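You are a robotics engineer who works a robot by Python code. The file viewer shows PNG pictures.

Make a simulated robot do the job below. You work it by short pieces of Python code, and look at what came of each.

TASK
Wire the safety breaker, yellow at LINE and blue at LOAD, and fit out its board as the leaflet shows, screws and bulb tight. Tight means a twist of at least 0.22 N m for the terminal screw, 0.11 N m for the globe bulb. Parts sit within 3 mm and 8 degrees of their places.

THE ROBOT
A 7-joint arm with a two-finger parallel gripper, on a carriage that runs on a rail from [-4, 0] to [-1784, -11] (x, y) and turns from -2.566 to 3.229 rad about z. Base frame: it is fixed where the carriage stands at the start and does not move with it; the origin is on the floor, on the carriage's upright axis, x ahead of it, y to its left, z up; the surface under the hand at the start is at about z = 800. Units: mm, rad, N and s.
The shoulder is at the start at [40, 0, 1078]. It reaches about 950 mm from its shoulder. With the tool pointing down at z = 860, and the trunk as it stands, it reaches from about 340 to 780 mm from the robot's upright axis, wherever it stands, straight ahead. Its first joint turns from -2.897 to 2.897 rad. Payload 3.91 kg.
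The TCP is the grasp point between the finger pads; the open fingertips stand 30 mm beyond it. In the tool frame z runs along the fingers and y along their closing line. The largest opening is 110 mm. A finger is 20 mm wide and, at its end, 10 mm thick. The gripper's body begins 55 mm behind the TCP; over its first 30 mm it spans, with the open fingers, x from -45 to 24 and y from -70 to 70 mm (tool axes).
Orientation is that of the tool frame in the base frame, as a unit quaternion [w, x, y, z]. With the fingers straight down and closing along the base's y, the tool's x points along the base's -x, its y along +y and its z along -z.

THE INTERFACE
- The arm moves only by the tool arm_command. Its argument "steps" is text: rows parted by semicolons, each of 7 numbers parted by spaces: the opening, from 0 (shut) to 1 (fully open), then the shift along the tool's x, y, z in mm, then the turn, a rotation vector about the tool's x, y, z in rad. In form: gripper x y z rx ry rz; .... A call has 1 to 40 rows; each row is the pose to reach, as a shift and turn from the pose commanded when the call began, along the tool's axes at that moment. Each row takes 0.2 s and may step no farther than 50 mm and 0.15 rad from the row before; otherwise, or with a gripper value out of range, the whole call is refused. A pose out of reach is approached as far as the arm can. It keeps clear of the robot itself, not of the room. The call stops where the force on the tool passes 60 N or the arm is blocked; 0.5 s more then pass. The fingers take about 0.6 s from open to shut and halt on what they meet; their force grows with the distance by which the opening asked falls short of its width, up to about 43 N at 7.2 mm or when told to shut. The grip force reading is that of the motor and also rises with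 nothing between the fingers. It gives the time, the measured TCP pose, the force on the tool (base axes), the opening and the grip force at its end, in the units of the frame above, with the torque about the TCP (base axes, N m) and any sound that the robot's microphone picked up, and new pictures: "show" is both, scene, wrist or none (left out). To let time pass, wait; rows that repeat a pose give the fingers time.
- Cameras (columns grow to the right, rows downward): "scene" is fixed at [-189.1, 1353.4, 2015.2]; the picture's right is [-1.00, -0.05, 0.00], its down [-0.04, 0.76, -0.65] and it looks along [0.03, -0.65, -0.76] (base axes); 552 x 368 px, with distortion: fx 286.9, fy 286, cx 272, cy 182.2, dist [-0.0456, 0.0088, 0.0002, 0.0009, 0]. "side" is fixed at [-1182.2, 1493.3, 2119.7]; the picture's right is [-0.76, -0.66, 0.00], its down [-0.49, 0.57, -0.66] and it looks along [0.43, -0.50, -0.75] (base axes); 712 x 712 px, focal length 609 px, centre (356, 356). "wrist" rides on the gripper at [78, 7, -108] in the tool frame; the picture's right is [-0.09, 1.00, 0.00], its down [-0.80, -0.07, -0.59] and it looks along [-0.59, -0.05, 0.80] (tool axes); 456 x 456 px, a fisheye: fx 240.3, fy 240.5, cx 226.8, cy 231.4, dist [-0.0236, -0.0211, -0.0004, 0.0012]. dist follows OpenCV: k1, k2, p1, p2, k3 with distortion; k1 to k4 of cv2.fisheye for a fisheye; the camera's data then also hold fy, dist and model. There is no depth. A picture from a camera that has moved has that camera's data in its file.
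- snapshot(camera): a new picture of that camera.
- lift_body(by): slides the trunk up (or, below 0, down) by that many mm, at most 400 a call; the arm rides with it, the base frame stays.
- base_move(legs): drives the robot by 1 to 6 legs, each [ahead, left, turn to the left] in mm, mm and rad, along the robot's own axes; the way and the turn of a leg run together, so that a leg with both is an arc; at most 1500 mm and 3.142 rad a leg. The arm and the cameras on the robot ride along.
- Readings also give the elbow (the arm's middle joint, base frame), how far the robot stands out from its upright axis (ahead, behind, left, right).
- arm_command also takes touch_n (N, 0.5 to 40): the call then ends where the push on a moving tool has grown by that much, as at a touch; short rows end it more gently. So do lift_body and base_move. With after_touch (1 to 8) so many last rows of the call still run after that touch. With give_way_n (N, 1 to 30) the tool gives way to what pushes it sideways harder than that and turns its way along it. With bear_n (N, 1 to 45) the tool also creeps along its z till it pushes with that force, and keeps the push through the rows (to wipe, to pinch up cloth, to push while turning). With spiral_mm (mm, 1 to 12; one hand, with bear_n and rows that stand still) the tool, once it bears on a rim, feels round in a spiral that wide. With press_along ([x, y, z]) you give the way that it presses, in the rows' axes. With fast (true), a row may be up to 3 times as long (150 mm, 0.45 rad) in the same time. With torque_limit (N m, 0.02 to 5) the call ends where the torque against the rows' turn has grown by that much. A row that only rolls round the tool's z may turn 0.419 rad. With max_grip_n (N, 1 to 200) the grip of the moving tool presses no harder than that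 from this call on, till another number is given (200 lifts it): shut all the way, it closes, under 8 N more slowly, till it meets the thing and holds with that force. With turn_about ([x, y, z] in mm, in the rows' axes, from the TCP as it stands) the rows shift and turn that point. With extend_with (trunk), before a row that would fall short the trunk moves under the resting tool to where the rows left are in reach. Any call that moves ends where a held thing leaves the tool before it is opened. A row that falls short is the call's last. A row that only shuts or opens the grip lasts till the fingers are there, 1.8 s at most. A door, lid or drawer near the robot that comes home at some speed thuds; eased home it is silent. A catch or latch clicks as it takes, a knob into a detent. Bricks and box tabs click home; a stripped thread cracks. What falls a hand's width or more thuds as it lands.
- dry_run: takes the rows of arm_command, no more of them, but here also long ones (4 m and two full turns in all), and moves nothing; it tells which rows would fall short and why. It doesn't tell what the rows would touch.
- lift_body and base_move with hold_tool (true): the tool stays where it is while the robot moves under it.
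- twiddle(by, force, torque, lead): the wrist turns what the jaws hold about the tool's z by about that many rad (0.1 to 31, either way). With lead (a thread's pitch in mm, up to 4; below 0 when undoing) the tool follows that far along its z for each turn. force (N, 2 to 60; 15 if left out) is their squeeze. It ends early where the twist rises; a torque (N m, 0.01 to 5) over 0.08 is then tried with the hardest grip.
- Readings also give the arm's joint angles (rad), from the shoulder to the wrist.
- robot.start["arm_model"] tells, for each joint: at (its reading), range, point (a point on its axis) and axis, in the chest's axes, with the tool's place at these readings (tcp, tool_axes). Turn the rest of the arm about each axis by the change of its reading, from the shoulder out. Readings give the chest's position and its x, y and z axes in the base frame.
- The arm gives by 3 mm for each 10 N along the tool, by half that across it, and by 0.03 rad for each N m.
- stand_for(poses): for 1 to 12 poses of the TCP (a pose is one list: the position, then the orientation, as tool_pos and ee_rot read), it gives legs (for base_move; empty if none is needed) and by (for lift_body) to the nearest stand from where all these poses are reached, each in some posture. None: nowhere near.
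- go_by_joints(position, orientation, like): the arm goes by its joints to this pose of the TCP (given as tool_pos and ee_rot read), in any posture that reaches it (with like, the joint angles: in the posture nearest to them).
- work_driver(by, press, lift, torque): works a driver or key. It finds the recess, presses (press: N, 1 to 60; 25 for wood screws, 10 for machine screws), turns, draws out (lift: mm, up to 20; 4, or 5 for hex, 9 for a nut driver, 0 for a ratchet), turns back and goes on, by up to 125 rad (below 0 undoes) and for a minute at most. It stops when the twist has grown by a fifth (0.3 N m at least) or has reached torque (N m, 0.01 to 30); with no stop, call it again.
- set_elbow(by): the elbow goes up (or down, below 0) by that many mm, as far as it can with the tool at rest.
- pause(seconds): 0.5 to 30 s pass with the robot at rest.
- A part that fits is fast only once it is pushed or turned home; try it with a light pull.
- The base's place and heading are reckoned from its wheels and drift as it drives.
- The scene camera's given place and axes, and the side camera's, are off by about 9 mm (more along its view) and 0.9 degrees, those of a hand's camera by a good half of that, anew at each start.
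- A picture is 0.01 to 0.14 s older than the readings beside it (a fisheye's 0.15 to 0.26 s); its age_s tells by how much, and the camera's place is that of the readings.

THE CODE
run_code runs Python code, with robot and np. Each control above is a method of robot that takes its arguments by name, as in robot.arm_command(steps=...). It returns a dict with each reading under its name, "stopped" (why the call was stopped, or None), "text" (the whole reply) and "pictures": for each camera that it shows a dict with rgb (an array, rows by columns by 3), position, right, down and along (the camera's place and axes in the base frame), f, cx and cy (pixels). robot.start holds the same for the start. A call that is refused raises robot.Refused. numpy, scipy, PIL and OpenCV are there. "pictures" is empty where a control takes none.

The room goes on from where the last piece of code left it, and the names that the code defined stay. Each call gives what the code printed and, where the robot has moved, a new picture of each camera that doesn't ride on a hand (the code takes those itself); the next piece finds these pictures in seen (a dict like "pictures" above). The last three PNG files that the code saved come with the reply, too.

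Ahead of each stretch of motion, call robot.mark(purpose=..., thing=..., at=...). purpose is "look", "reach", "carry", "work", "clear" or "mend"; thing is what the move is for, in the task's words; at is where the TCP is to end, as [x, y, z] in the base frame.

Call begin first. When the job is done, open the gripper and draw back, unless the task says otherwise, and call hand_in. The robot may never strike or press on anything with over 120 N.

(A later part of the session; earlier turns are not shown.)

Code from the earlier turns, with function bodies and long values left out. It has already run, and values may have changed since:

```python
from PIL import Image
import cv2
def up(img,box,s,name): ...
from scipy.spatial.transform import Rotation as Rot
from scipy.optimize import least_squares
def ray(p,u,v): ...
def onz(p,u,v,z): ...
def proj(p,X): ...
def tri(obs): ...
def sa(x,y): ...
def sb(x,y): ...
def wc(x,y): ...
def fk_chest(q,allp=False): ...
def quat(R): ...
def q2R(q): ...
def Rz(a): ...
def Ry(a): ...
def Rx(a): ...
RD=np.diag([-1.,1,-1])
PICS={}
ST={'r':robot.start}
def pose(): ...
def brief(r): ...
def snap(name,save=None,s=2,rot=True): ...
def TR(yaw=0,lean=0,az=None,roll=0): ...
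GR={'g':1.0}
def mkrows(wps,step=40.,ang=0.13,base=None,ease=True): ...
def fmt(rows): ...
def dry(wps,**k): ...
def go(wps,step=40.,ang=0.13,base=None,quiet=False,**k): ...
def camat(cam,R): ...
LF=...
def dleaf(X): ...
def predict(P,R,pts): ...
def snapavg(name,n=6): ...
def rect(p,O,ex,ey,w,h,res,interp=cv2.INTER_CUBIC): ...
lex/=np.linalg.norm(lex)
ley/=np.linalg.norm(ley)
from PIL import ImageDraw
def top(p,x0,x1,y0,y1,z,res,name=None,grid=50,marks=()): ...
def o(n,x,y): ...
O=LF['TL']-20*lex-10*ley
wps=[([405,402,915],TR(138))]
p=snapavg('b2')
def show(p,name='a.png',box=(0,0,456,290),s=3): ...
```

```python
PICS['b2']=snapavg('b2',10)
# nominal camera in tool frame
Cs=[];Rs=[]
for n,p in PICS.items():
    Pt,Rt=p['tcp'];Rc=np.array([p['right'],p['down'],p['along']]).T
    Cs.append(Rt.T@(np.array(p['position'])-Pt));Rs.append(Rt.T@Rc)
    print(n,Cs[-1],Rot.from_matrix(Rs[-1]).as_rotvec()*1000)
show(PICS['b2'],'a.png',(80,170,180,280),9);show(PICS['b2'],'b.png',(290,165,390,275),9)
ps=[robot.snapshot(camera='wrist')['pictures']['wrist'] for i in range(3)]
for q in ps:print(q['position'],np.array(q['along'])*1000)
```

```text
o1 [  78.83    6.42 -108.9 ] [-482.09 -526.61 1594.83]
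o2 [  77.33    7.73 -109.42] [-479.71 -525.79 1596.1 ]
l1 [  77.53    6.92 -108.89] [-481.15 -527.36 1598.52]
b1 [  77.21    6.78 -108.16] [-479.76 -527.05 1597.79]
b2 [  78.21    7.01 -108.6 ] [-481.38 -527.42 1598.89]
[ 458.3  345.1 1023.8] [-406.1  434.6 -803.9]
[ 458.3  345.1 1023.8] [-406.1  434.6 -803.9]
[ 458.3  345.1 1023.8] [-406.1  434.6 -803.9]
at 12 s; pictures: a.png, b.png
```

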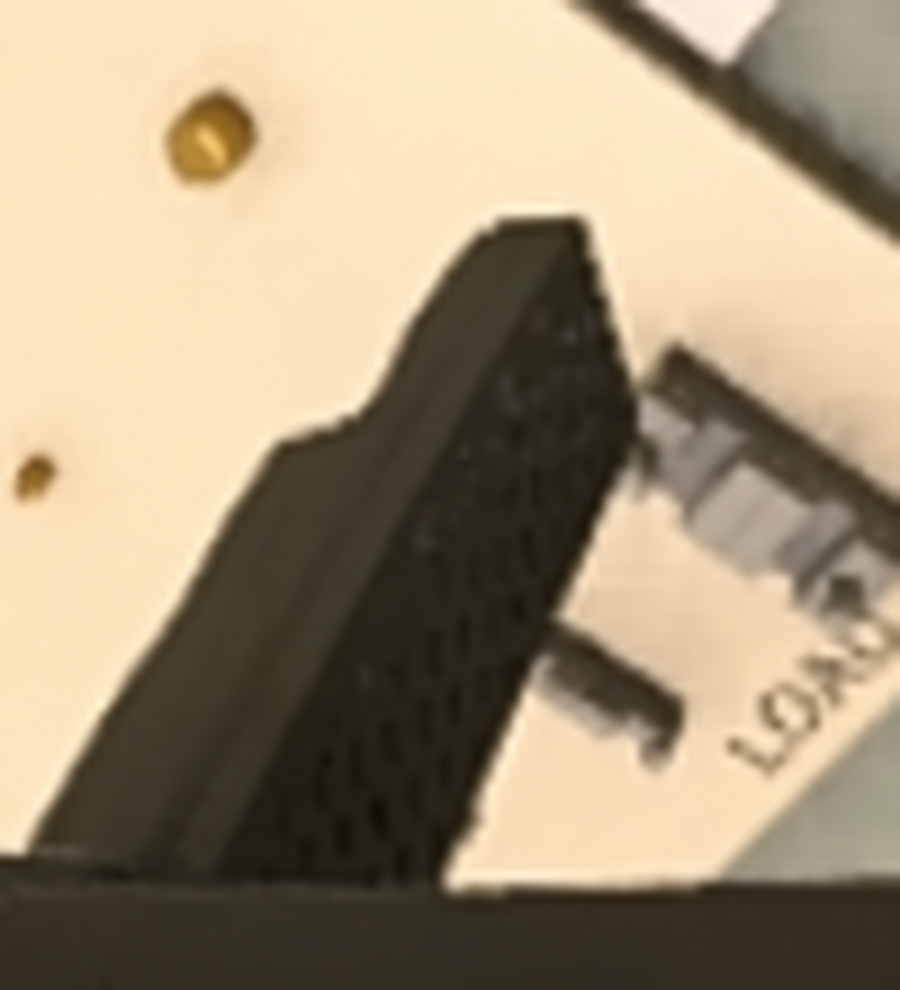

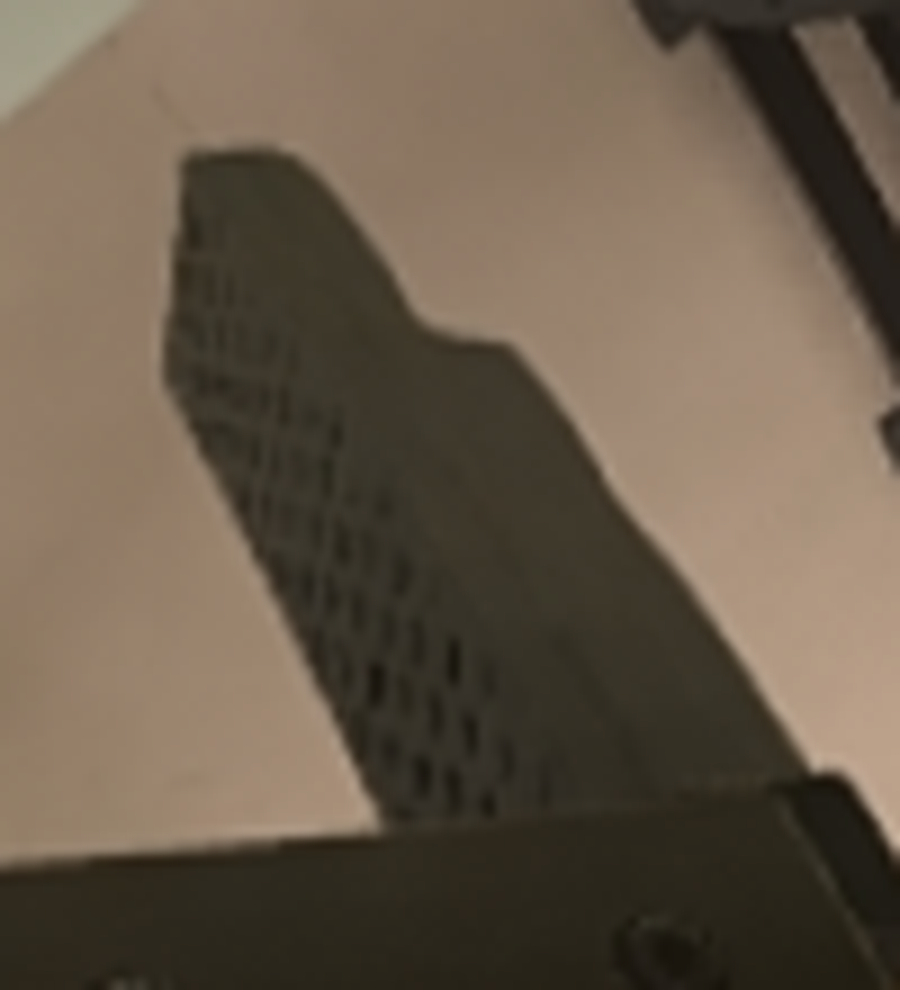

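```python
CAL={'d':np.zeros(6)}
def cal(p,d=None):
    d=CAL['d'] if d is None else d
    Rc=np.array([p['right'],p['down'],p['along']],float).T
    U,_,Vt=np.linalg.svd(Rc);Rc=U@Vt
    q=dict(p);q['position']=np.array(p['position'])+Rc@d[:3]
    Rn=Rc@Rot.from_rotvec(d[3:]/1000).as_matrix()
    q['right'],q['down'],q['along']=Rn.T;return q
def V(n):return cal(PICS[n])
def gray(im):return cv2.cvtColor(im,cv2.COLOR_RGB2GRAY).astype(np.float32)
def patch(p,X,h,res=0.25):
    return rect(p,[X[0]+h,X[1]+h,X[2]],[0,-1,0],[-1,0,0],2*h+1e-6,2*h+1e-6,res)
def match(pa,pb,X,h=8,srch=7,res=0.25):
    A=gray(patch(pa,X,h,res));B=gray(patch(pb,X,h+srch,res))
    A=cv2.GaussianBlur(A,(0,0),1.5);B=cv2.GaussianBlur(B,(0,0),1.5)
    m=cv2.matchTemplate(B,A,cv2.TM_CCOEFF_NORMED);_,s,_,(i,j)=cv2.minMaxLoc(m)
    if not(0<i<m.shape[1]-1 and 0<j<m.shape[0]-1):return None,0
    di=.5*(m[j,i-1]-m[j,i+1])/(m[j,i-1]-2*m[j,i]+m[j,i+1]);dj=.5*(m[j-1,i]-m[j+1,i])/(m[j-1,i]-2*m[j,i]+m[j+1,i])
    Xb=np.array([X[0]-((j+dj)*res-srch),X[1]-((i+di)*res-srch),X[2]])
    return proj(pb,Xb),s
# features: name: (ref view, approx xyz, half size, other views)
FE={'ear':('b1',[450.3,450,804],9,['b2','o2','o1']),
 'cFR':('b1',[531.5,462.5,804],5,['o2','o1','b2']),
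 'cNR':('b1',[370.5,461,804],5,['o1','b2']),
 'LAMP':('b1',[446.5,504,804],14,['o2','o1']),
 'LOAD':('b1',[378,528,804],9,['o2','o1','b2']),
 'SOCK':('b1',[446,594,804],16,['o2','o1']),
 'LIGHT':('b1',[445.5,661,804],14,['o2','o1']),
 'LINE':('b1',[378,664,804],10,['o2','o1']),
 'lpin':('b1',[488.5,504,804],7,['o2','o1','b2']),
 'spin':('b1',[487.3,572.5,804],5,['o2','o1','b2']),
 'ringA':('b2',[434.3,394,804],5,['o1']),
 'ringB':('b2',[422.5,380,804],5,['o1']),
 'w1a':('b2',[461,404,804],8,['o1','o2']),'w2a':('b2',[490,404,804],8,['o1','o2']),'w3a':('b2',[519.5,404,804],8,['o1','o2']),'w4a':('b2',[549,404,804],8,['o1','o2']),
 'w1b':('b2',[461,320,804],8,['o1']),'w2b':('b2',[490,320,804],8,['o1','o2']),'w3b':('b2',[519.5,320,804],8,['o1','o2']),'w4b':('b2',[549,320,804],8,['o1','o2']),
 'sock':('o2',[589,586,808],24,['b1','b2']),
 'h1':('o2',[597,409,808],6,['b2','o1']),'h2':('o2',[597,379,808],6,['b2','o1']),'h3':('o2',[597,349,808],6,['b2','o1']),
 'oc':('b2',[463,273,804],20,['o1']),
}
OBS={}
def rematch(srch=7):
  for n,(ref,X,h,oth) in FE.items():
    uv=OBS[n][ref] if n in OBS else proj(PICS[ref],np.array(X,float))
    z=PTS[n][2] if n in PTS else X[2]
    Xr=onz(V(ref),*uv,z);ob={ref:uv};msg=''
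    for v in oth:
        u2,s=match(V(ref),V(v),Xr,h,srch)
        msg+=' %s %.2f'%(v,s)
        if s>0.6:ob[v]=u2
    OBS[n]=ob;PTS[n]=tri([(V(v),*u) for v,u in ob.items()])[0] if len(ob)>1 else Xr
    print(n,PTS[n],msg)
PTS={}
rematch(10)
```

```text
ear [452.97 450.43 799.02]  b2 0.73 o2 0.71 o1 0.52
cFR [533.68 463.86 804.36]  o2 0.94 o1 0.95 b2 0.85
cNR [373.55 461.89 808.28]  o1 0.89 b2 0.85
LAMP [447.53 504.84 808.26]  o2 0.69 o1 0.65
LOAD [380.71 529.45 807.63]  o2 0.81 o1 0.59 b2 0.76
SOCK [446.   594.01 804.  ]  o2 0.00 o1 0.00
LIGHT [445.21 654.1  817.49]  o2 0.92 o1 0.72
LINE [381.25 656.07 816.74]  o2 0.94 o1 0.81
lpin [490.14 505.26 807.43]  o2 0.75 o1 0.75 b2 0.65
spin [490.1  573.21 806.84]  o2 0.86 o1 0.90 b2 0.79
ringA [435.7  390.69 816.23]  o1 0.61
ringB [422.5 380.  804. ]  o1 0.35
w1a [461.   401.24 808.64]  o1 0.69 o2 0.51
w2a [489.43 402.7  806.34]  o1 0.77 o2 0.74
w3a [521.82 406.98 796.86]  o1 0.62 o2 0.80
w4a [542.91 404.44 815.79]  o1 0.74 o2 0.84
w1b [462.92 315.52 797.53]  o1 0.63
w2b [489.84 319.87 803.4 ]  o1 0.00 o2 0.91
w3b [520.51 319.47 799.57]  o1 0.53 o2 0.90
w4b [546.27 322.9  810.75]  o1 0.73 o2 0.89
sock [582.53 579.69 818.5 ]  b1 0.98 b2 0.98
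h1 [602.29 407.83 800.78]  b2 0.97 o1 0.88
h2 [602.21 377.14 801.58]  b2 0.98 o1 0.91
h3 [601.65 346.56 801.49]  b2 0.89 o1 0.93
oc [463.27 271.62 800.54]  o1 0.66
at 12 s; pictures: none, as the robot has not moved
```

```python
CT=np.mean(Cs,0);RCT=Rot.from_matrix(np.array(Rs)).mean().as_matrix()
def toolcam(d=None):
    q=dict(PICS['b2']);q['position']=CT;q['right'],q['down'],q['along']=RCT.T;return cal(q,d)
def zp(x,y,x0,y0,s):return np.array([x0+(x+.5)/s-.5,y0+(y+.5)/s-.5])
FT=[(zp(583,217,80,170,9),(1,-1)),(zp(637,410,80,170,9),(-1,-1)),(zp(183,153,290,165,9),(1,1)),(zp(163,375,290,165,9),(-1,1))]
for uv,(a,b) in FT:print(uv,proj(toolcam(),np.array([10*a,55*b,30.])), onz(toolcam(),*uv,30))
def BA(useft=True,sp=0.05,sr=0.05,verbose=True,skip=()):
    names=[n for n in OBS if len(OBS[n])>1 and n not in skip];views=sorted({v for n in names for v in OBS[n]})
    x0=np.concatenate([CAL['d'],[9.],np.zeros(6*len(views))]+[PTS[n] for n in names])
    def res(x,split=False):
        d=x[:6];vd=x[7:7+6*len(views)].reshape(-1,6);P=x[7+6*len(views):].reshape(-1,3)
        cams={v:cal(PICS[v],d+vd[i]) for i,v in enumerate(views)};r=[];lab=[]
        for n,X in zip(names,P):
            for v,uv in OBS[n].items():r.append((proj(cams[v],X)-uv)/0.3);lab.append((n,v))
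        if useft:
            tc=toolcam(d)
            for uv,(a,b) in FT:r.append((proj(tc,np.array([x[6]*a,55*b,30.]))-uv)/0.5);lab.append(('ft',(a,b)))
        if split:return lab,r
        return np.concatenate(r+[d[:3]/4,d[3:]/7,(vd[:,:3]/sp).ravel(),(vd[:,3:]/sr).ravel()])
    s=least_squares(res,x0,loss='soft_l1',f_scale=1.5)
    x=s.x;cov=np.linalg.inv(s.jac.T@s.jac)
    print('d',x[:6],'sd',np.sqrt(np.diag(cov))[:6],'hw',x[6],'cost',s.cost)
    CAL['d']=x[:6].copy()
    vd=x[7:7+6*len(views)].reshape(-1,6)
    if sp>0.1:
        for v,e in zip(views,vd):print('  ',v,e)
    for n,X in zip(names,x[7+6*len(views):].reshape(-1,3)):PTS[n]=X
    lab,r=res(x,True);print('rms px',np.sqrt(np.mean(np.square(r)))*0.3)
    if verbose:
        for l,e in zip(lab,r):
            if np.linalg.norm(e)>2.5:print('  ',l,e*0.3)
BA()
rematch(3)
BA()
```

```text
[144.33 193.67] [144.95 196.37] [ 12.09 -54.9   30.  ]
[150.33 215.11] [152.07 220.63] [ -5.25 -55.05  30.  ]
[309.89 181.56] [308.76 183.44] [11.36 55.7  30.  ]
[307.67 206.22] [306.39 209.2 ] [-7.61 55.72 30.  ]
d [ -0.78   3.14  -2.04   2.66   7.21 -11.9 ] sd [0.61 0.33 0.41 1.17 1.14 1.75] hw 9.298705262133879 cost 144.4874146889341
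rms px 0.614820025589368
   ('LOAD', 'b2') [0.91 0.25]
   ('LIGHT', 'o1') [-0.76 -1.71]
   ('LINE', 'o2') [-0.13 -0.75]
   ('spin', 'b1') [-1.65  0.2 ]
   ('spin', 'b2') [ 0.93 -0.04]
   ('w1a', 'o1') [0.99 0.64]
   ('w2a', 'o1') [-0.1   0.98]
   ('w4a', 'o1') [-2.46 -1.7 ]
   ('w1b', 'o1') [3.72 0.08]
   ('w4b', 'o1') [-0.82 -0.65]
   ('h1', 'o1') [-0.06  1.08]
   ('h3', 'o1') [-0.22  0.99]
   ('ft', (1, -1)) [ 1.08 -0.54]
   ('ft', (-1, -1)) [1.12 0.14]
   ('ft', (1, 1)) [-1.47  0.31]
   ('ft', (-1, 1)) [-1.56 -0.25]
ear [453.22 450.28 804.61]  b2 0.73 o2 0.70 o1 0.50
cFR [532.44 464.99 809.85]  o2 0.94 o1 0.95 b2 0.85
cNR [373.02 462.12 810.83]  o1 0.89 b2 0.86
LAMP [447.44 505.28 809.66]  o2 0.68 o1 0.65
LOAD [380.45 527.76 812.49]  o2 0.80 o1 0.59 b2 0.75
SOCK [446.35 596.55 804.  ]  o2 0.35 o1 0.00
LIGHT [448.19 681.16 781.82]  o2 0.92 o1 0.00
LINE [378.46 660.33 812.92]  o2 0.94 o1 0.81
lpin [488.75 505.6  812.41]  o2 0.76 o1 0.76 b2 0.67
spin [487.92 573.45 810.16]  o2 0.86 o1 0.90 b2 0.00
ringA [435.19 392.38 819.02]  o1 0.56
ringB [421.76 381.31 804.  ]  o1 0.00
w1a [460.5  402.99 810.93]  o1 0.69 o2 0.00
w2a [487.97 402.75 814.76]  o1 0.76 o2 0.74
w3a [519.17 407.04 806.9 ]  o1 0.62 o2 0.80
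w4a [544.33 403.33 815.25]  o1 0.70 o2 0.84
w1b [461.81 320.12 797.05]  o1 0.00
w2b [489.05 323.02 818.83]  o1 0.00 o2 0.91
w3b [518.06 323.13 816.22]  o1 0.53 o2 0.90
w4b [544.71 324.95 819.69]  o1 0.73 o2 0.89
sock [578.77 579.38 825.29]  b1 0.98 b2 0.98
h1 [596.16 409.07 814.87]  b2 0.97 o1 0.00
h2 [597.6  379.02 812.62]  b2 0.98 o1 0.91
h3 [596.74 349.71 815.2 ]  b2 0.88 o1 0.00
oc [464.43 273.09 803.86]  o1 0.66
d [ -0.74   3.13  -1.98   2.96   7.35 -12.31] sd [0.61 0.35 0.42 1.26 1.12 1.76] hw 9.280504158342476 cost 87.9591970911101
rms px 0.4245006702053305
   ('cNR', 'b2') [0.8  0.05]
   ('LOAD', 'b2') [0.92 0.25]
   ('LINE', 'o2') [-0.11 -0.77]
   ('w1a', 'o1') [0.97 0.63]
   ('w2a', 'o1') [-0.16  1.03]
   ('w4a', 'b2') [0.77 0.03]
   ('w4a', 'o1') [0.17 0.82]
   ('w4b', 'o1') [-0.77 -0.45]
   ('ft', (1, -1)) [ 1.02 -0.5 ]
   ('ft', (-1, -1)) [1.05 0.16]
   ('ft', (1, 1)) [-1.5   0.38]
   ('ft', (-1, 1)) [-1.59 -0.2 ]
at 12 s; pictures: none, as the robot has not moved
```

```python
def crop(n,X,h=35,s=10,marks=(),lines=()):
    p=V(n) if isinstance(n,str) else n
    c=proj(p,np.array(X,float)) if len(X)==3 else np.array(X)
    x0=int(round(c[0]))-h;y0=int(round(c[1]))-h
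    M=np.array([[1/s,0,x0+.5/s-.5],[0,1/s,y0+.5/s-.5]])
    im=cv2.warpAffine(p['rgb'],M,(2*h*s,2*h*s),flags=cv2.INTER_LANCZOS4|cv2.WARP_INVERSE_MAP)
    im=Image.fromarray(im);d=ImageDraw.Draw(im)
    T=lambda X:tuple((proj(p,np.array(X,float))-[x0,y0]+.5)*s-.5)
    for m in marks:
        u,v=T(m);d.line([(u-4,v),(u+4,v)],fill=(255,0,255));d.line([(u,v-4),(u,v+4)],fill=(255,0,255))
    for L in lines:
        pts=[]
        for a,b in zip(L[:-1],L[1:]):
            for t in np.linspace(0,1,6):pts.append(T(np.array(a)*(1-t)+np.array(b)*t))
        d.line(pts,fill=(0,255,255))
    d.text((2,2),'%s x0=%d y0=%d s=%d'%(n if isinstance(n,str) else '',x0,y0,s),fill=(255,0,0))
    return im,(x0,y0,s)
CR={}
def sheet(items,name='a.png',cols=None):
    ims=[];
    for it in items:
        im,o_=crop(*it[:2],**(it[2] if len(it)>2 else {}));ims.append((im,o_,it[0]))
    cols=cols or len(ims);W=max(i[0].size[0] for i in ims);H=max(i[0].size[1] for i in ims)
    out=Image.new('RGB',(W*cols,H*((len(ims)+cols-1)//cols)));L=[]
    for k,(im,o_,n) in enumerate(ims):
        out.paste(im,(W*(k%cols),H*(k//cols)));L.append((W*(k%cols),H*(k//cols),im.size,o_,n))
    out.save(name);CR[name]=L
def pk(name,x,y):
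    for ox,oy,sz,(x0,y0,s),n in CR[name]:
        if ox<=x<ox+sz[0] and oy<=y<oy+sz[1]:
            uv=zp(x-ox,y-oy,x0,y0,s);return (V(n) if isinstance(n,str) else n,uv[0],uv[1])
def gam(n,g=0.6):
    p=V(n);p['rgb']=(255*(p['rgb']/255.)**g).astype(np.uint8);return p
sheet([(gam('b2'),[405,402,825],dict(h=48,s=8)),(gam('o1'),[405,402,825],dict(h=24,s=16))],'a.png')
sheet([(gam('b1'),[400,410,825],dict(h=36,s=10)),(gam('o2'),[430,395,825],dict(h=24,s=15))],'b.png')
```

```text
at 12 s; pictures: a.png, b.png
```

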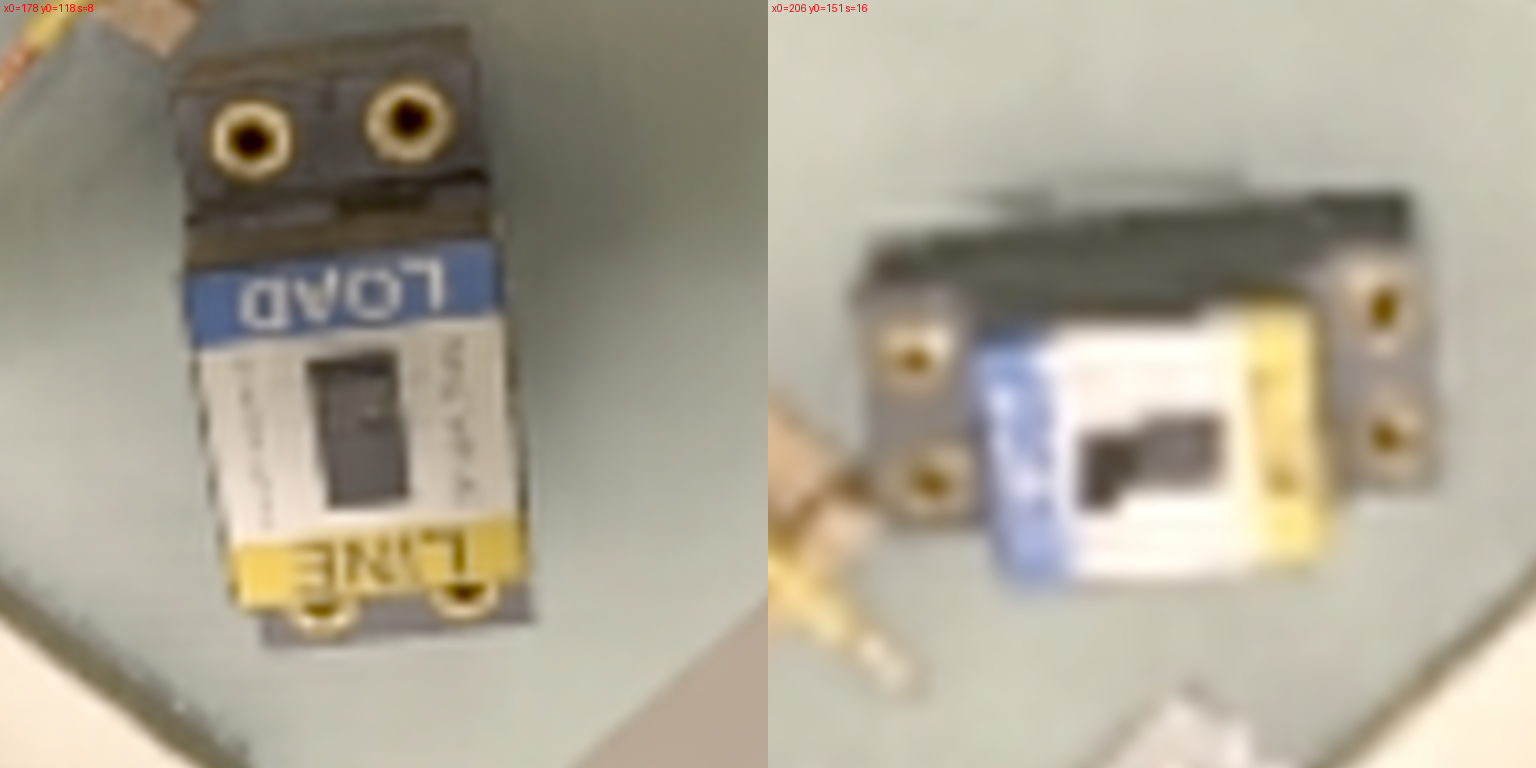

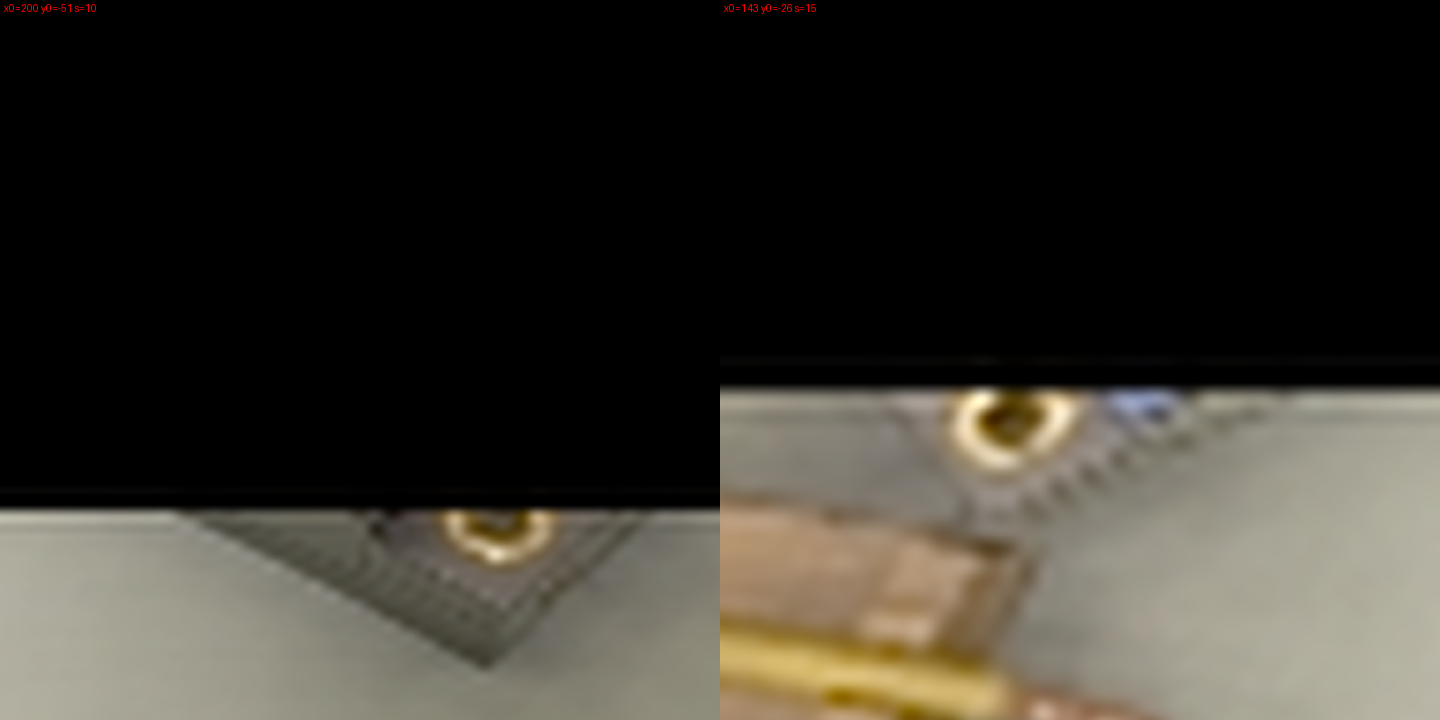

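```python
A=lambda x,y:pk('a.png',x,y);B=lambda x,y:pk('b.png',x,y)
ringsB={'loadA':[A(251,140),A(931,482),B(1013,418)],'loadB':[A(409,121),A(913,358)],'lineA':[A(321,603),A(1387,437),B(499,517)],'lineB':[A(463,585),A(1383,308)]}
RG={}
for n,ob in ringsB.items():RG[n]=tri(ob)[0];print(n,*tri(ob))
for n,ob in {'topLoadA':[A(186,272),A(1005,592)],'topLoadB':[A(496,237),A(975,343)],'topLineA':[A(238,612),A(1328,562)],'topLineB':[A(529,578),A(1312,297)],'botLineA':[B(490,668)],}.items():
    print(n,tri(ob) if len(ob)>1 else onz(*ob[0],800))
print(np.linalg.norm(RG['loadA']-RG['loadB']),np.linalg.norm(RG['lineA']-RG['lineB']),np.linalg.norm(RG['loadA']-RG['lineA']))
for z in (824,826,828):
    R4=[onz(*ringsB[n][0],z) for n in ringsB];print(z,np.mean(R4,0),np.degrees(np.arctan2(*((R4[2]+R4[3]-R4[0]-R4[1])[1::-1]))),np.linalg.norm(R4[0]-R4[1]),np.linalg.norm(R4[2]-R4[3]),np.linalg.norm(R4[0]-R4[2]))
```

```text
loadA [434.91 391.41 820.89] [[0.8, -0.2], [-0.3, 0.3], [0.8, -0.2]]
loadB [423.95 379.09 818.67] [[0.0, -0.1], [0.0, 0.0]]
lineA [390.74 427.65 822.25] [[1.0, -0.1], [-0.1, 0.3], [-0.1, 0.4]]
lineB [379.33 416.1  818.35] [[0.1, -0.2], [0.1, 0.1]]
topLoadA (array([432.59, 403.26, 837.83]), [[-0.0, 0.0], [-0.0, -0.0]])
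topLoadB (array([411.76, 379.12, 835.79]), [[0.1, -0.2], [0.1, 0.1]])
topLineA (array([402.55, 428.73, 838.27]), [[0.3, -0.3], [0.1, 0.1]])
topLineB (array([380.58, 404.58, 834.02]), [[0.5, -0.6], [0.3, 0.3]])
botLineA [390.35 436.9  800.  ]
16.639091898354202 16.703015083179597 57.15024278775789
824 [408.46 402.94 824.  ] 140.19524790289438 16.909581514506886 16.944380506790385 56.846254410996025
826 [408.94 402.39 826.  ] 140.19524790289438 16.743189520491256 16.77764608716762 56.28688151252105
828 [409.43 401.83 828.  ] 140.1952479028944 16.576797526475513 16.610911667544872 55.72750861404611
at 12 s; pictures: none, as the robot has not moved
```

```python
SAMP=[(c,r) for c,r in zip(Cs,Rs)]
def camR(p):
    Rc=np.array([p['right'],p['down'],p['along']],float).T;U,_,Vt=np.linalg.svd(Rc);return U@Vt
def tpose(p):
    R=camR(p)@RCT.T;return np.array(p['position'])-R@CT,R
CUR={}
def sync(add=True):
    global CT,RCT
    p=robot.snapshot(camera='wrist')['pictures']['wrist']
    if add:
        Pt,Rt=pose();c=Rt.T@(np.array(p['position'])-Pt)
        if np.linalg.norm(c-CT)<3:
            SAMP.append((c,Rt.T@camR(p)));CT=np.mean([s[0] for s in SAMP],0);RCT=Rot.from_matrix(np.array([s[1] for s in SAMP])).mean().as_matrix()
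    CUR['p']=tpose(p);return CUR['p']
def ypr(R):
    z=R[:,2];lean=np.degrees(np.arccos(-z[2]));az=np.degrees(np.arctan2(z[1],z[0]))
    L=TR(0,lean,az)@RD.T;M=L.T@R@RD.T
    return np.array([np.degrees(np.arctan2(M[1,0],M[0,0])),lean,az])
def mv(wps,base=None,**k):
    base=base if base is not None else CUR['p']
    r=go(wps,base=base,quiet=True,**k);P,R=sync()
    Rl=[w_[1] for w_ in wps if w_[1] is not None];Rt=Rl[-1] if Rl else base[1]
    CUR['cmd']=(np.array(wps[-1][0],float),Rt)
    print('t %.1f P'%r['clock'],P,'err',P-np.array(wps[-1][0]),'rot err',Rot.from_matrix(R@Rt.T).as_rotvec()*1000,'ypr',ypr(R),'F',r['wrist_force'],'T',r['torque'],'w',r['gripper_width'],'gf',r['finger_force'])
    extra(r);return r
def extra(r):
    if r['stopped']:print('  STOP:',r['stopped'])
    known=('clock','tool_pos','ee_rot','wrist_force','torque:','gripper_width','finger_force','joint angles','elbow','trunk travel','robot x','stands out','chest','joints allow')
    for l in r['text'].split('\n'):
        if l.strip() and not l.startswith(known):print('  >',l)
def grip(g,**k):
    r=robot.arm_command(steps='%.4f 0 0 0 0 0 0'%g,**k);GR['g']=g;ST['r']=r;P,R=sync()
    print('t %.1f P'%r['clock'],P,'ypr',ypr(R),'F',r['wrist_force'],'T',r['torque'],'w',r['gripper_width'],'gf',r['finger_force']);extra(r);return r
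sync(False);print(CUR['p'][0],ypr(CUR['p'][1]))
robot.mark(purpose='reach',thing='safety breaker',at=[407.9,403.4,843])
Rb=TR(140.2)
mv([([407.9,403.4,880],Rb,0.55),([407.9,403.4,843],Rb,0.5,20)])
p=snapavg('b3');show(p)
```

```text
[404.87 402.2  915.05] [ 137.81    0.29 -143.82]
t 13.0 P [410.14 403.51 842.72] err [ 2.24  0.11 -0.28] rot err [-2.21  3.5   0.76] ypr [ 140.24    0.24 -147.69] F [-0.7, 0.3, -0.5] T [0.0, 0.0, 0.0] w 55.3 gf 0.0
at 13 s; pictures: scene, side, a.png
```

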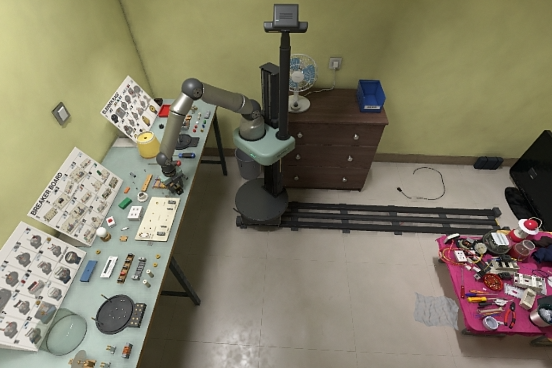

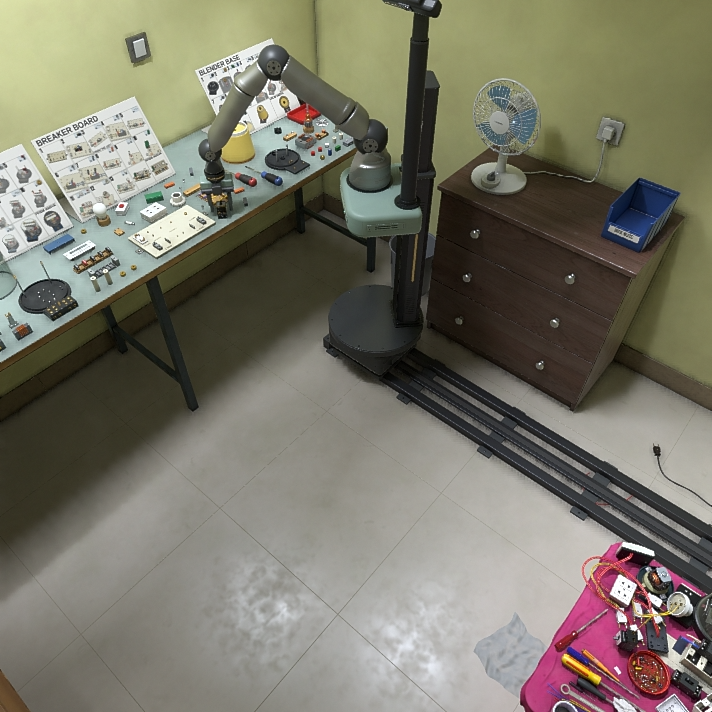

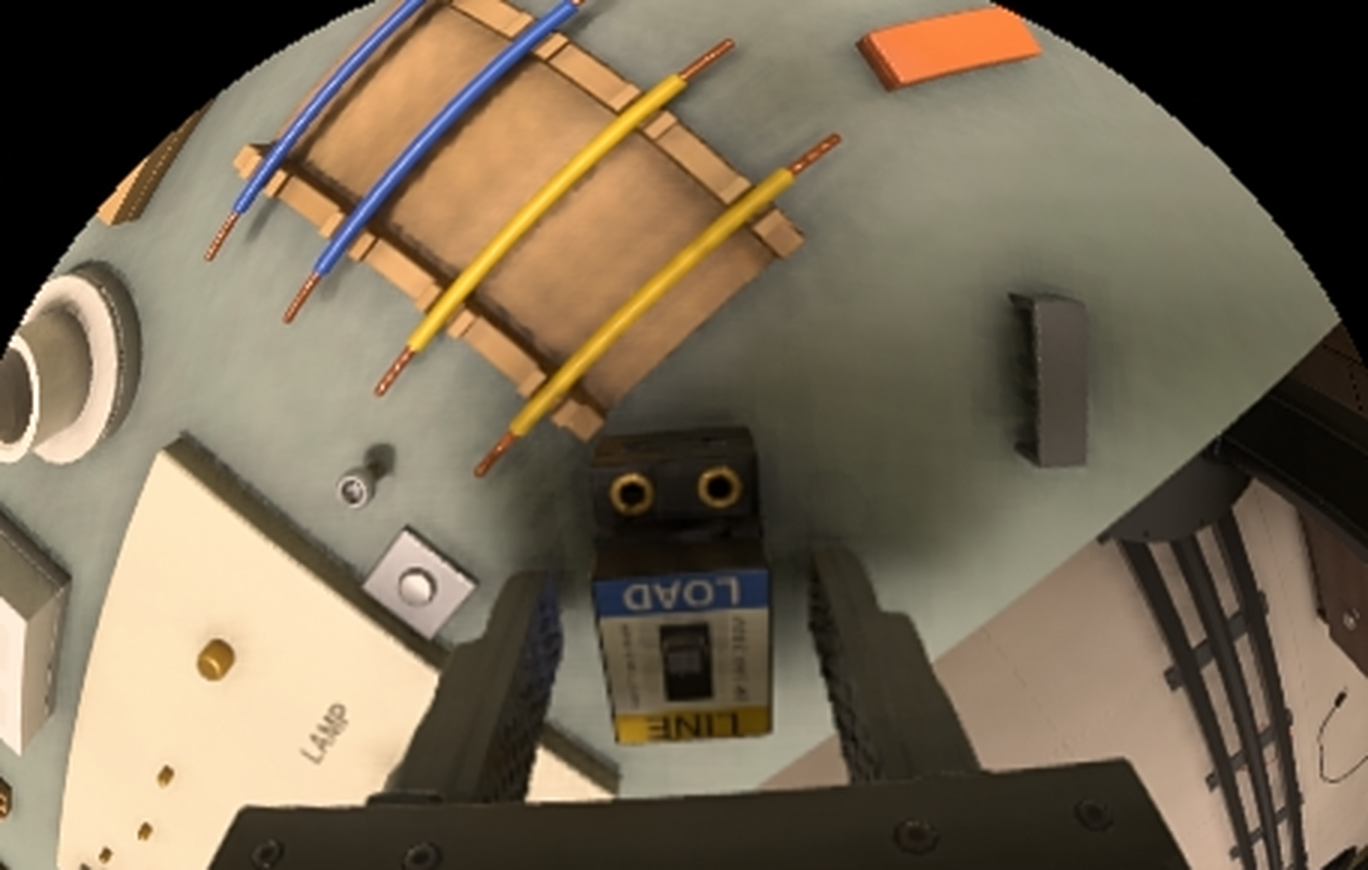

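```python
print(ST['r']['text'])
def fkb(r):
    Rc=np.array(r['chest axes']).T;p,R=fk_chest(np.array(r['joint angles']));return Rc@p+np.array(r['chest position']),Rc@R
print(fkb(ST['r'])[0],CUR['p'][0])
feats={'tipY1a':[460.5,410,815],'tipY2a':[488,410,815],'tipB1a':[517,410,815],'tipB2a':[545,410,815],'tipY1b':[460.5,313,815],'tipY2b':[488,313,815],'ear':[452,450,804],'cFR':[532.4,465,810],'lpin':[488.7,505.6,816],'scr':[481,435,812]}
K=list(feats)
for fn,ks in(('a.png',K[:5]),('b.png',K[5:])):
    sheet([(v,feats[k],dict(h=12,s=12,marks=[feats[k]])) for v in('b3','b2','b1','o2') for k in ks],fn,5)
```

```text
clock: 13.0
tool_pos: [409.5, 402.8, 843.1]
ee_rot: [0.001, 0.94, -0.34, -0.002]
wrist_force: [-0.7, 0.3, -0.5]
torque: [0.0, 0.0, 0.0]
gripper_width: 55.3
finger_force: 0.0
joint angles: [0.161, 0.792, 0.126, 1.735, -0.152, 0.628, -1.557]
elbow: [252.4, 222.0, 1317.8]
joints allow a turn about the tool's z of: [5.411, -2.094]
trunk travel left (down, up): [-523.0, 67.0]
robot x, y, heading: [3.6, 1.1, 0.837]
stands out: [631.0, 1427.0, 1555.0, 232.0]
chest position: [-0.1, -0.5, 1077.7]
chest axes: [[0.6675, 0.7446, 0.0001], [-0.7446, 0.6675, 0.0], [-0.0001, -0.0001, 1.0]]
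[409.55 402.72 842.72] [410.14 403.51 842.72]
at 13 s; pictures: a.png, b.png
```

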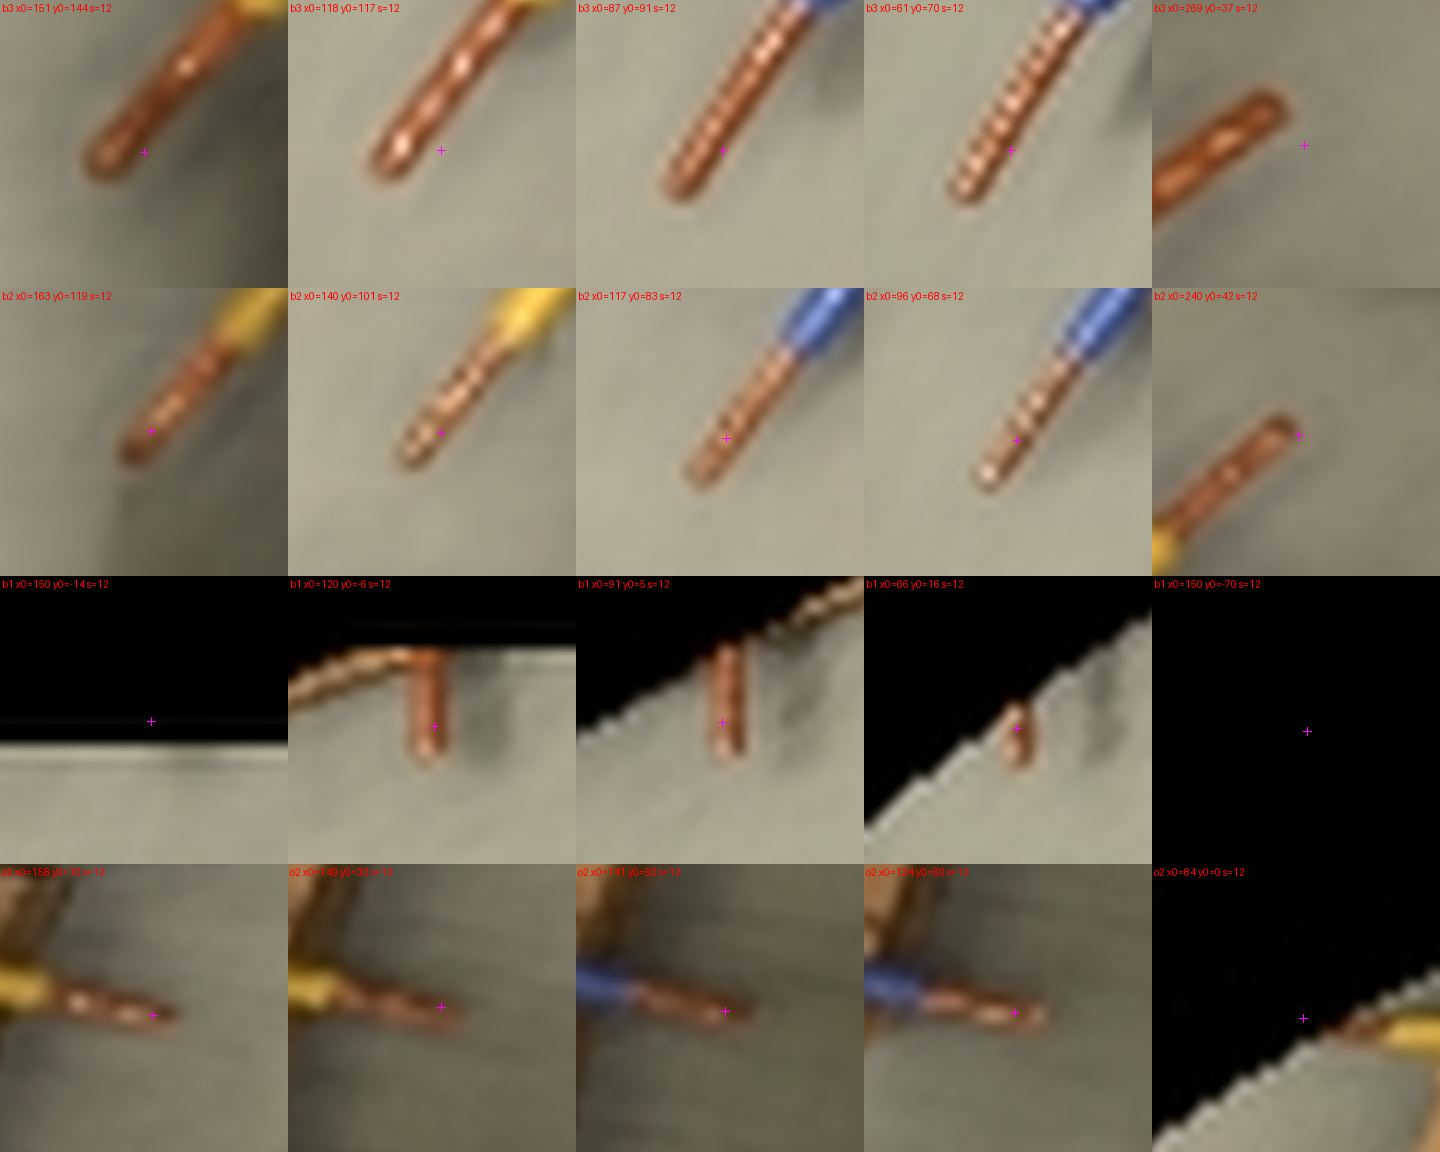

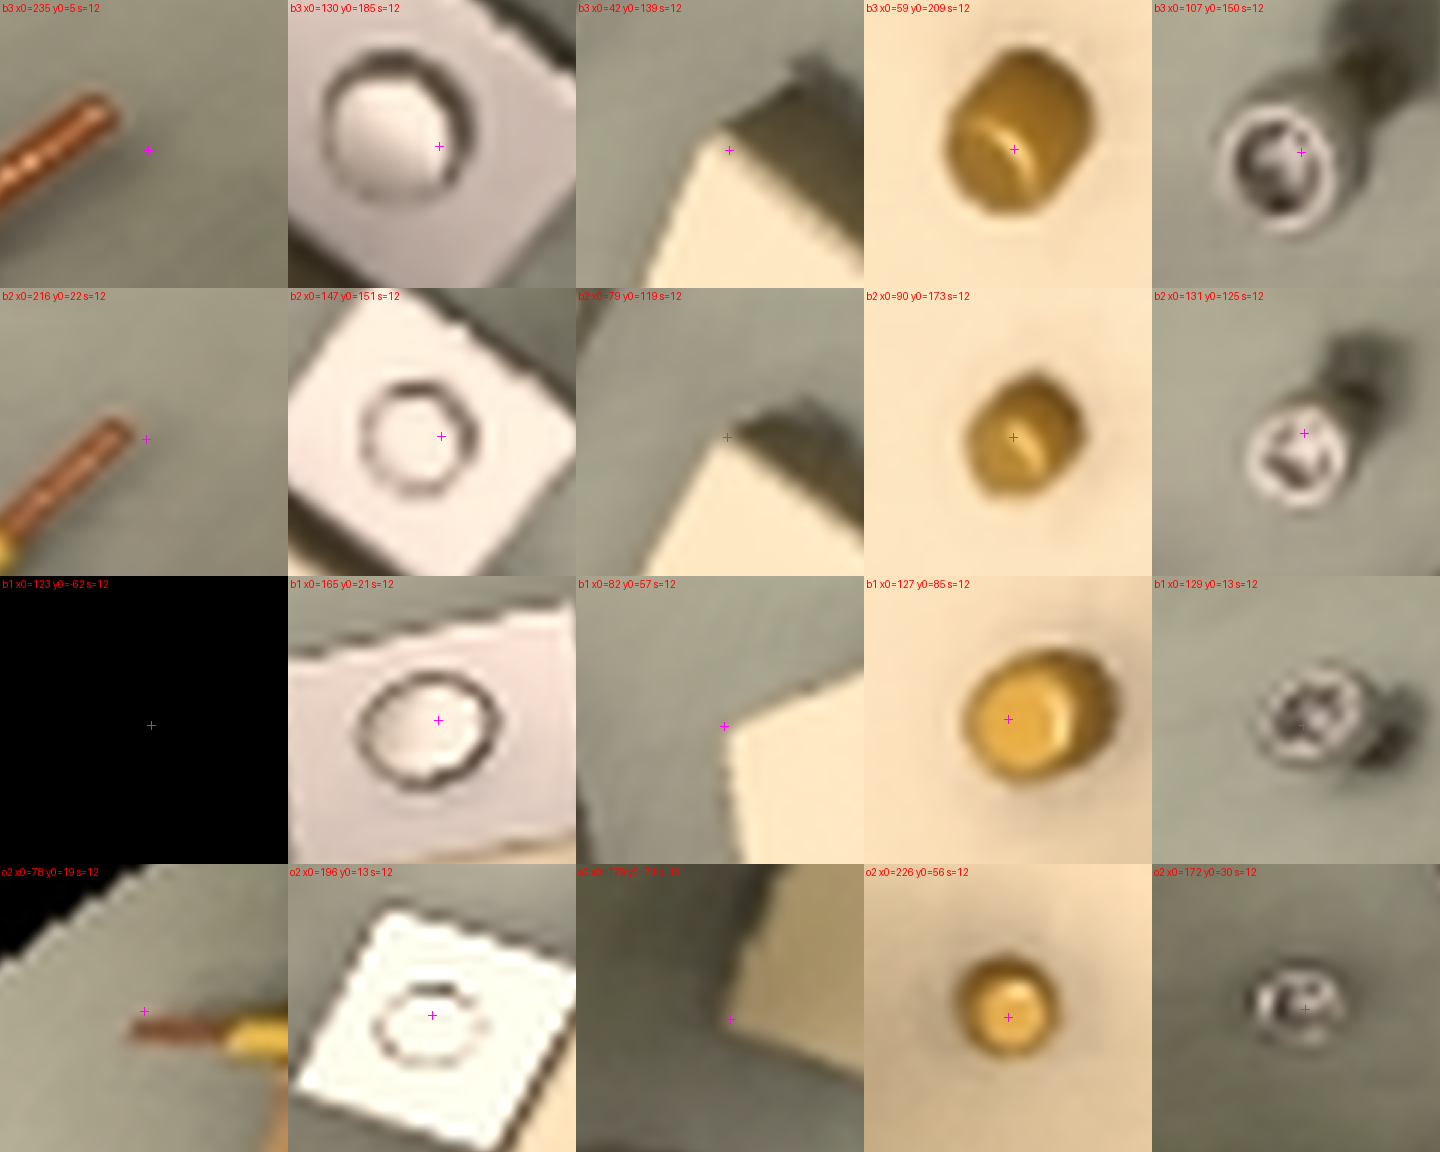

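```python
def addobs(n,*obs):
    OBS.setdefault(n,{})
    for fn,x,y in obs:
        for ox,oy,sz,(x0,y0,s),v in CR[fn]:
            if ox<=x<ox+sz[0] and oy<=y<oy+sz[1]:OBS[n][v]=zp(x-ox,y-oy,x0,y0,s)
    if len(OBS[n])>1:PTS[n]=tri([(V(v),*u) for v,u in OBS[n].items()])[0]
for n in list(OBS):
    if n[0]=='w' or n in('ear','cFR','lpin','SOCK','LIGHT','ringA','ringB','oc'):del OBS[n]
a,b='a.png','b.png'
addobs('tY1a',(a,100,168),(a,129,458),(a,176,1019))
addobs('tY2a',(a,382,171),(a,408,461),(a,428,762),(a,464,1020))
addobs('tB1a',(a,678,193),(a,698,481),(a,731,756),(a,752,1016))
addobs('tB2a',(a,964,197),(a,985,483),(a,1019,766),(a,1043,1018))
addobs('tY1b',(a,1278,103),(a,1288,423),(a,1322,1028))
addobs('tY2b',(b,108,107),(b,124,426),(b,130,1028))
addobs('ear',(b,392,135),(b,416,441),(b,427,733),(b,431,1026))
addobs('cFR',(b,714,128),(b,722,430),(b,724,728),(b,724,1022))
addobs('lpin',(b,993,166),(b,1003,458),(b,1018,724),(b,1012,1014))
addobs('scr',(b,1278,168),(b,1296,458),(b,1305,720),(b,1298,1005))
del OBS['tY1b']['o2']
print('camera data');BA()
BA(sp=0.6,sr=1.5)
BAK={n:dict(p) for n,p in PICS.items()}
for n,p in PICS.items():
    Pt,Rt=p['tcp'];p['position']=Pt+Rt@CT;p['right'],p['down'],p['along']=(Rt@RCT).T
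print('tool readings');BA(verbose=False)
BA(sp=0.6,sr=1.5,verbose=False)
for n in BAK:PICS[n]=BAK[n]
```

```text
camera data
d [  0.35   4.26   0.15  11.73   6.23 -14.02] sd [0.41 0.32 0.5  1.35 1.14 1.38] hw 9.11799122891884 cost 83.15276846574803
rms px 0.41059907339119556
   ('cNR', 'o1') [-0.05  0.85]
   ('cNR', 'b2') [1.04 0.01]
   ('LOAD', 'b1') [-0.71  0.4 ]
   ('LOAD', 'b2') [0.69 0.36]
   ('LINE', 'o2') [-0.38 -1.33]
   ('LINE', 'o1') [0.78 0.31]
   ('spin', 'o2') [-0.07 -0.81]
   ('sock', 'o2') [ 0.86 -0.19]
   ('h2', 'o1') [-0.38  1.81]
   ('ft', (1, 1)) [-1.48  0.4 ]
   ('ft', (-1, 1)) [-1.53 -0.18]
d [-0.54  2.32  1.66  2.08  5.29 -8.91] sd [0.57 0.43 0.59 2.24 2.96 2.59] hw 9.123169302825211 cost 27.784744734310557
   b1 [-0.74  0.03 -0.31 -0.96 -4.26  2.9 ]
   b2 [-0.31 -0.5  -0.69  0.8   0.22 -0.87]
   b3 [ 0.01  0.16  0.1  -0.16  0.27 -0.34]
   o1 [ 0.3  -0.02 -0.07  0.22  1.09 -0.3 ]
   o2 [ 0.67 -1.78 -0.32  1.83  0.76 -0.37]
rms px 0.15448822232190165
tool readings
d [-1.33  4.53  0.68 13.57 11.   -8.53] sd [0.45 0.33 0.48 1.39 1.36 1.47] hw 9.065747883014025 cost 94.07559511041606
rms px 0.44795104044420475
d [-0.66  2.27  1.47  1.81  5.66 -8.33] sd [0.59 0.44 0.62 2.32 3.01 2.69] hw 9.15501061916516 cost 31.46456714839308
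   b1 [-0.91 -0.13 -0.15 -0.9  -4.84  3.46]
   b2 [ 0.06 -0.66 -0.86  0.49 -0.12  0.32]
   b3 [-0.61  0.29  0.11 -0.14  0.1  -0.95]
   o1 [ 0.25 -0.07 -0.05  0.35  1.07 -0.64]
   o2 [ 0.84 -1.29 -0.68  2.41  1.23 -0.76]
rms px 0.16234906044965594
at 13 s; pictures: none, as the robot has not moved
```

```python
BA(sp=0.6,sr=1.5,verbose=False)
for n in PTS:
    if n in OBS:print(n,PTS[n])
grip(0.2)
p=snapavg('b4')
sheet([(gam('b3'),[228,195],dict(h=64,s=6)),(gam('b4'),[228,195],dict(h=64,s=6))],'a.png')
```

```text
d [-0.54  2.32  1.66  2.08  5.29 -8.91] sd [0.57 0.43 0.59 2.24 2.96 2.59] hw 9.123167087423822 cost 27.78474473095668
   b1 [-0.74  0.03 -0.31 -0.96 -4.26  2.9 ]
   b2 [-0.31 -0.5  -0.69  0.8   0.22 -0.87]
   b3 [ 0.01  0.16  0.1  -0.16  0.27 -0.34]
   o1 [ 0.3  -0.02 -0.07  0.22  1.09 -0.3 ]
   o2 [ 0.67 -1.78 -0.32  1.83  0.76 -0.37]
rms px 0.15448808816793408
ear [453.48 452.29 801.08]
cFR [533.43 465.69 806.13]
cNR [373.47 463.67 807.47]
LAMP [448.18 506.48 807.01]
LOAD [380.7  529.7  807.96]
LINE [380.02 662.28 809.4 ]
lpin [488.28 507.   814.84]
spin [488.59 574.44 806.95]
sock [578.94 579.51 822.81]
h1 [597.67 410.11 808.69]
h2 [598.69 379.96 807.8 ]
h3 [598.82 349.92 807.85]
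tY1a [460.41 413.74 810.84]
tY2a [488.8  414.22 811.13]
tB1a [516.72 414.47 811.49]
tB2a [545.06 414.71 811.49]
tY1b [461.28 313.13 810.06]
tY2b [489.44 313.67 811.83]
scr [480.19 436.25 811.33]
t 13.5 P [410.23 403.46 842.71] ypr [ 140.23    0.24 -156.51] F [-0.1, -0.2, -0.3] T [0.01, 0.01, -0.02] w 32.7 gf 43.0
  > mean force: [0.48, -0.01, 0.13]
at 14 s; pictures: scene, side, a.png
```

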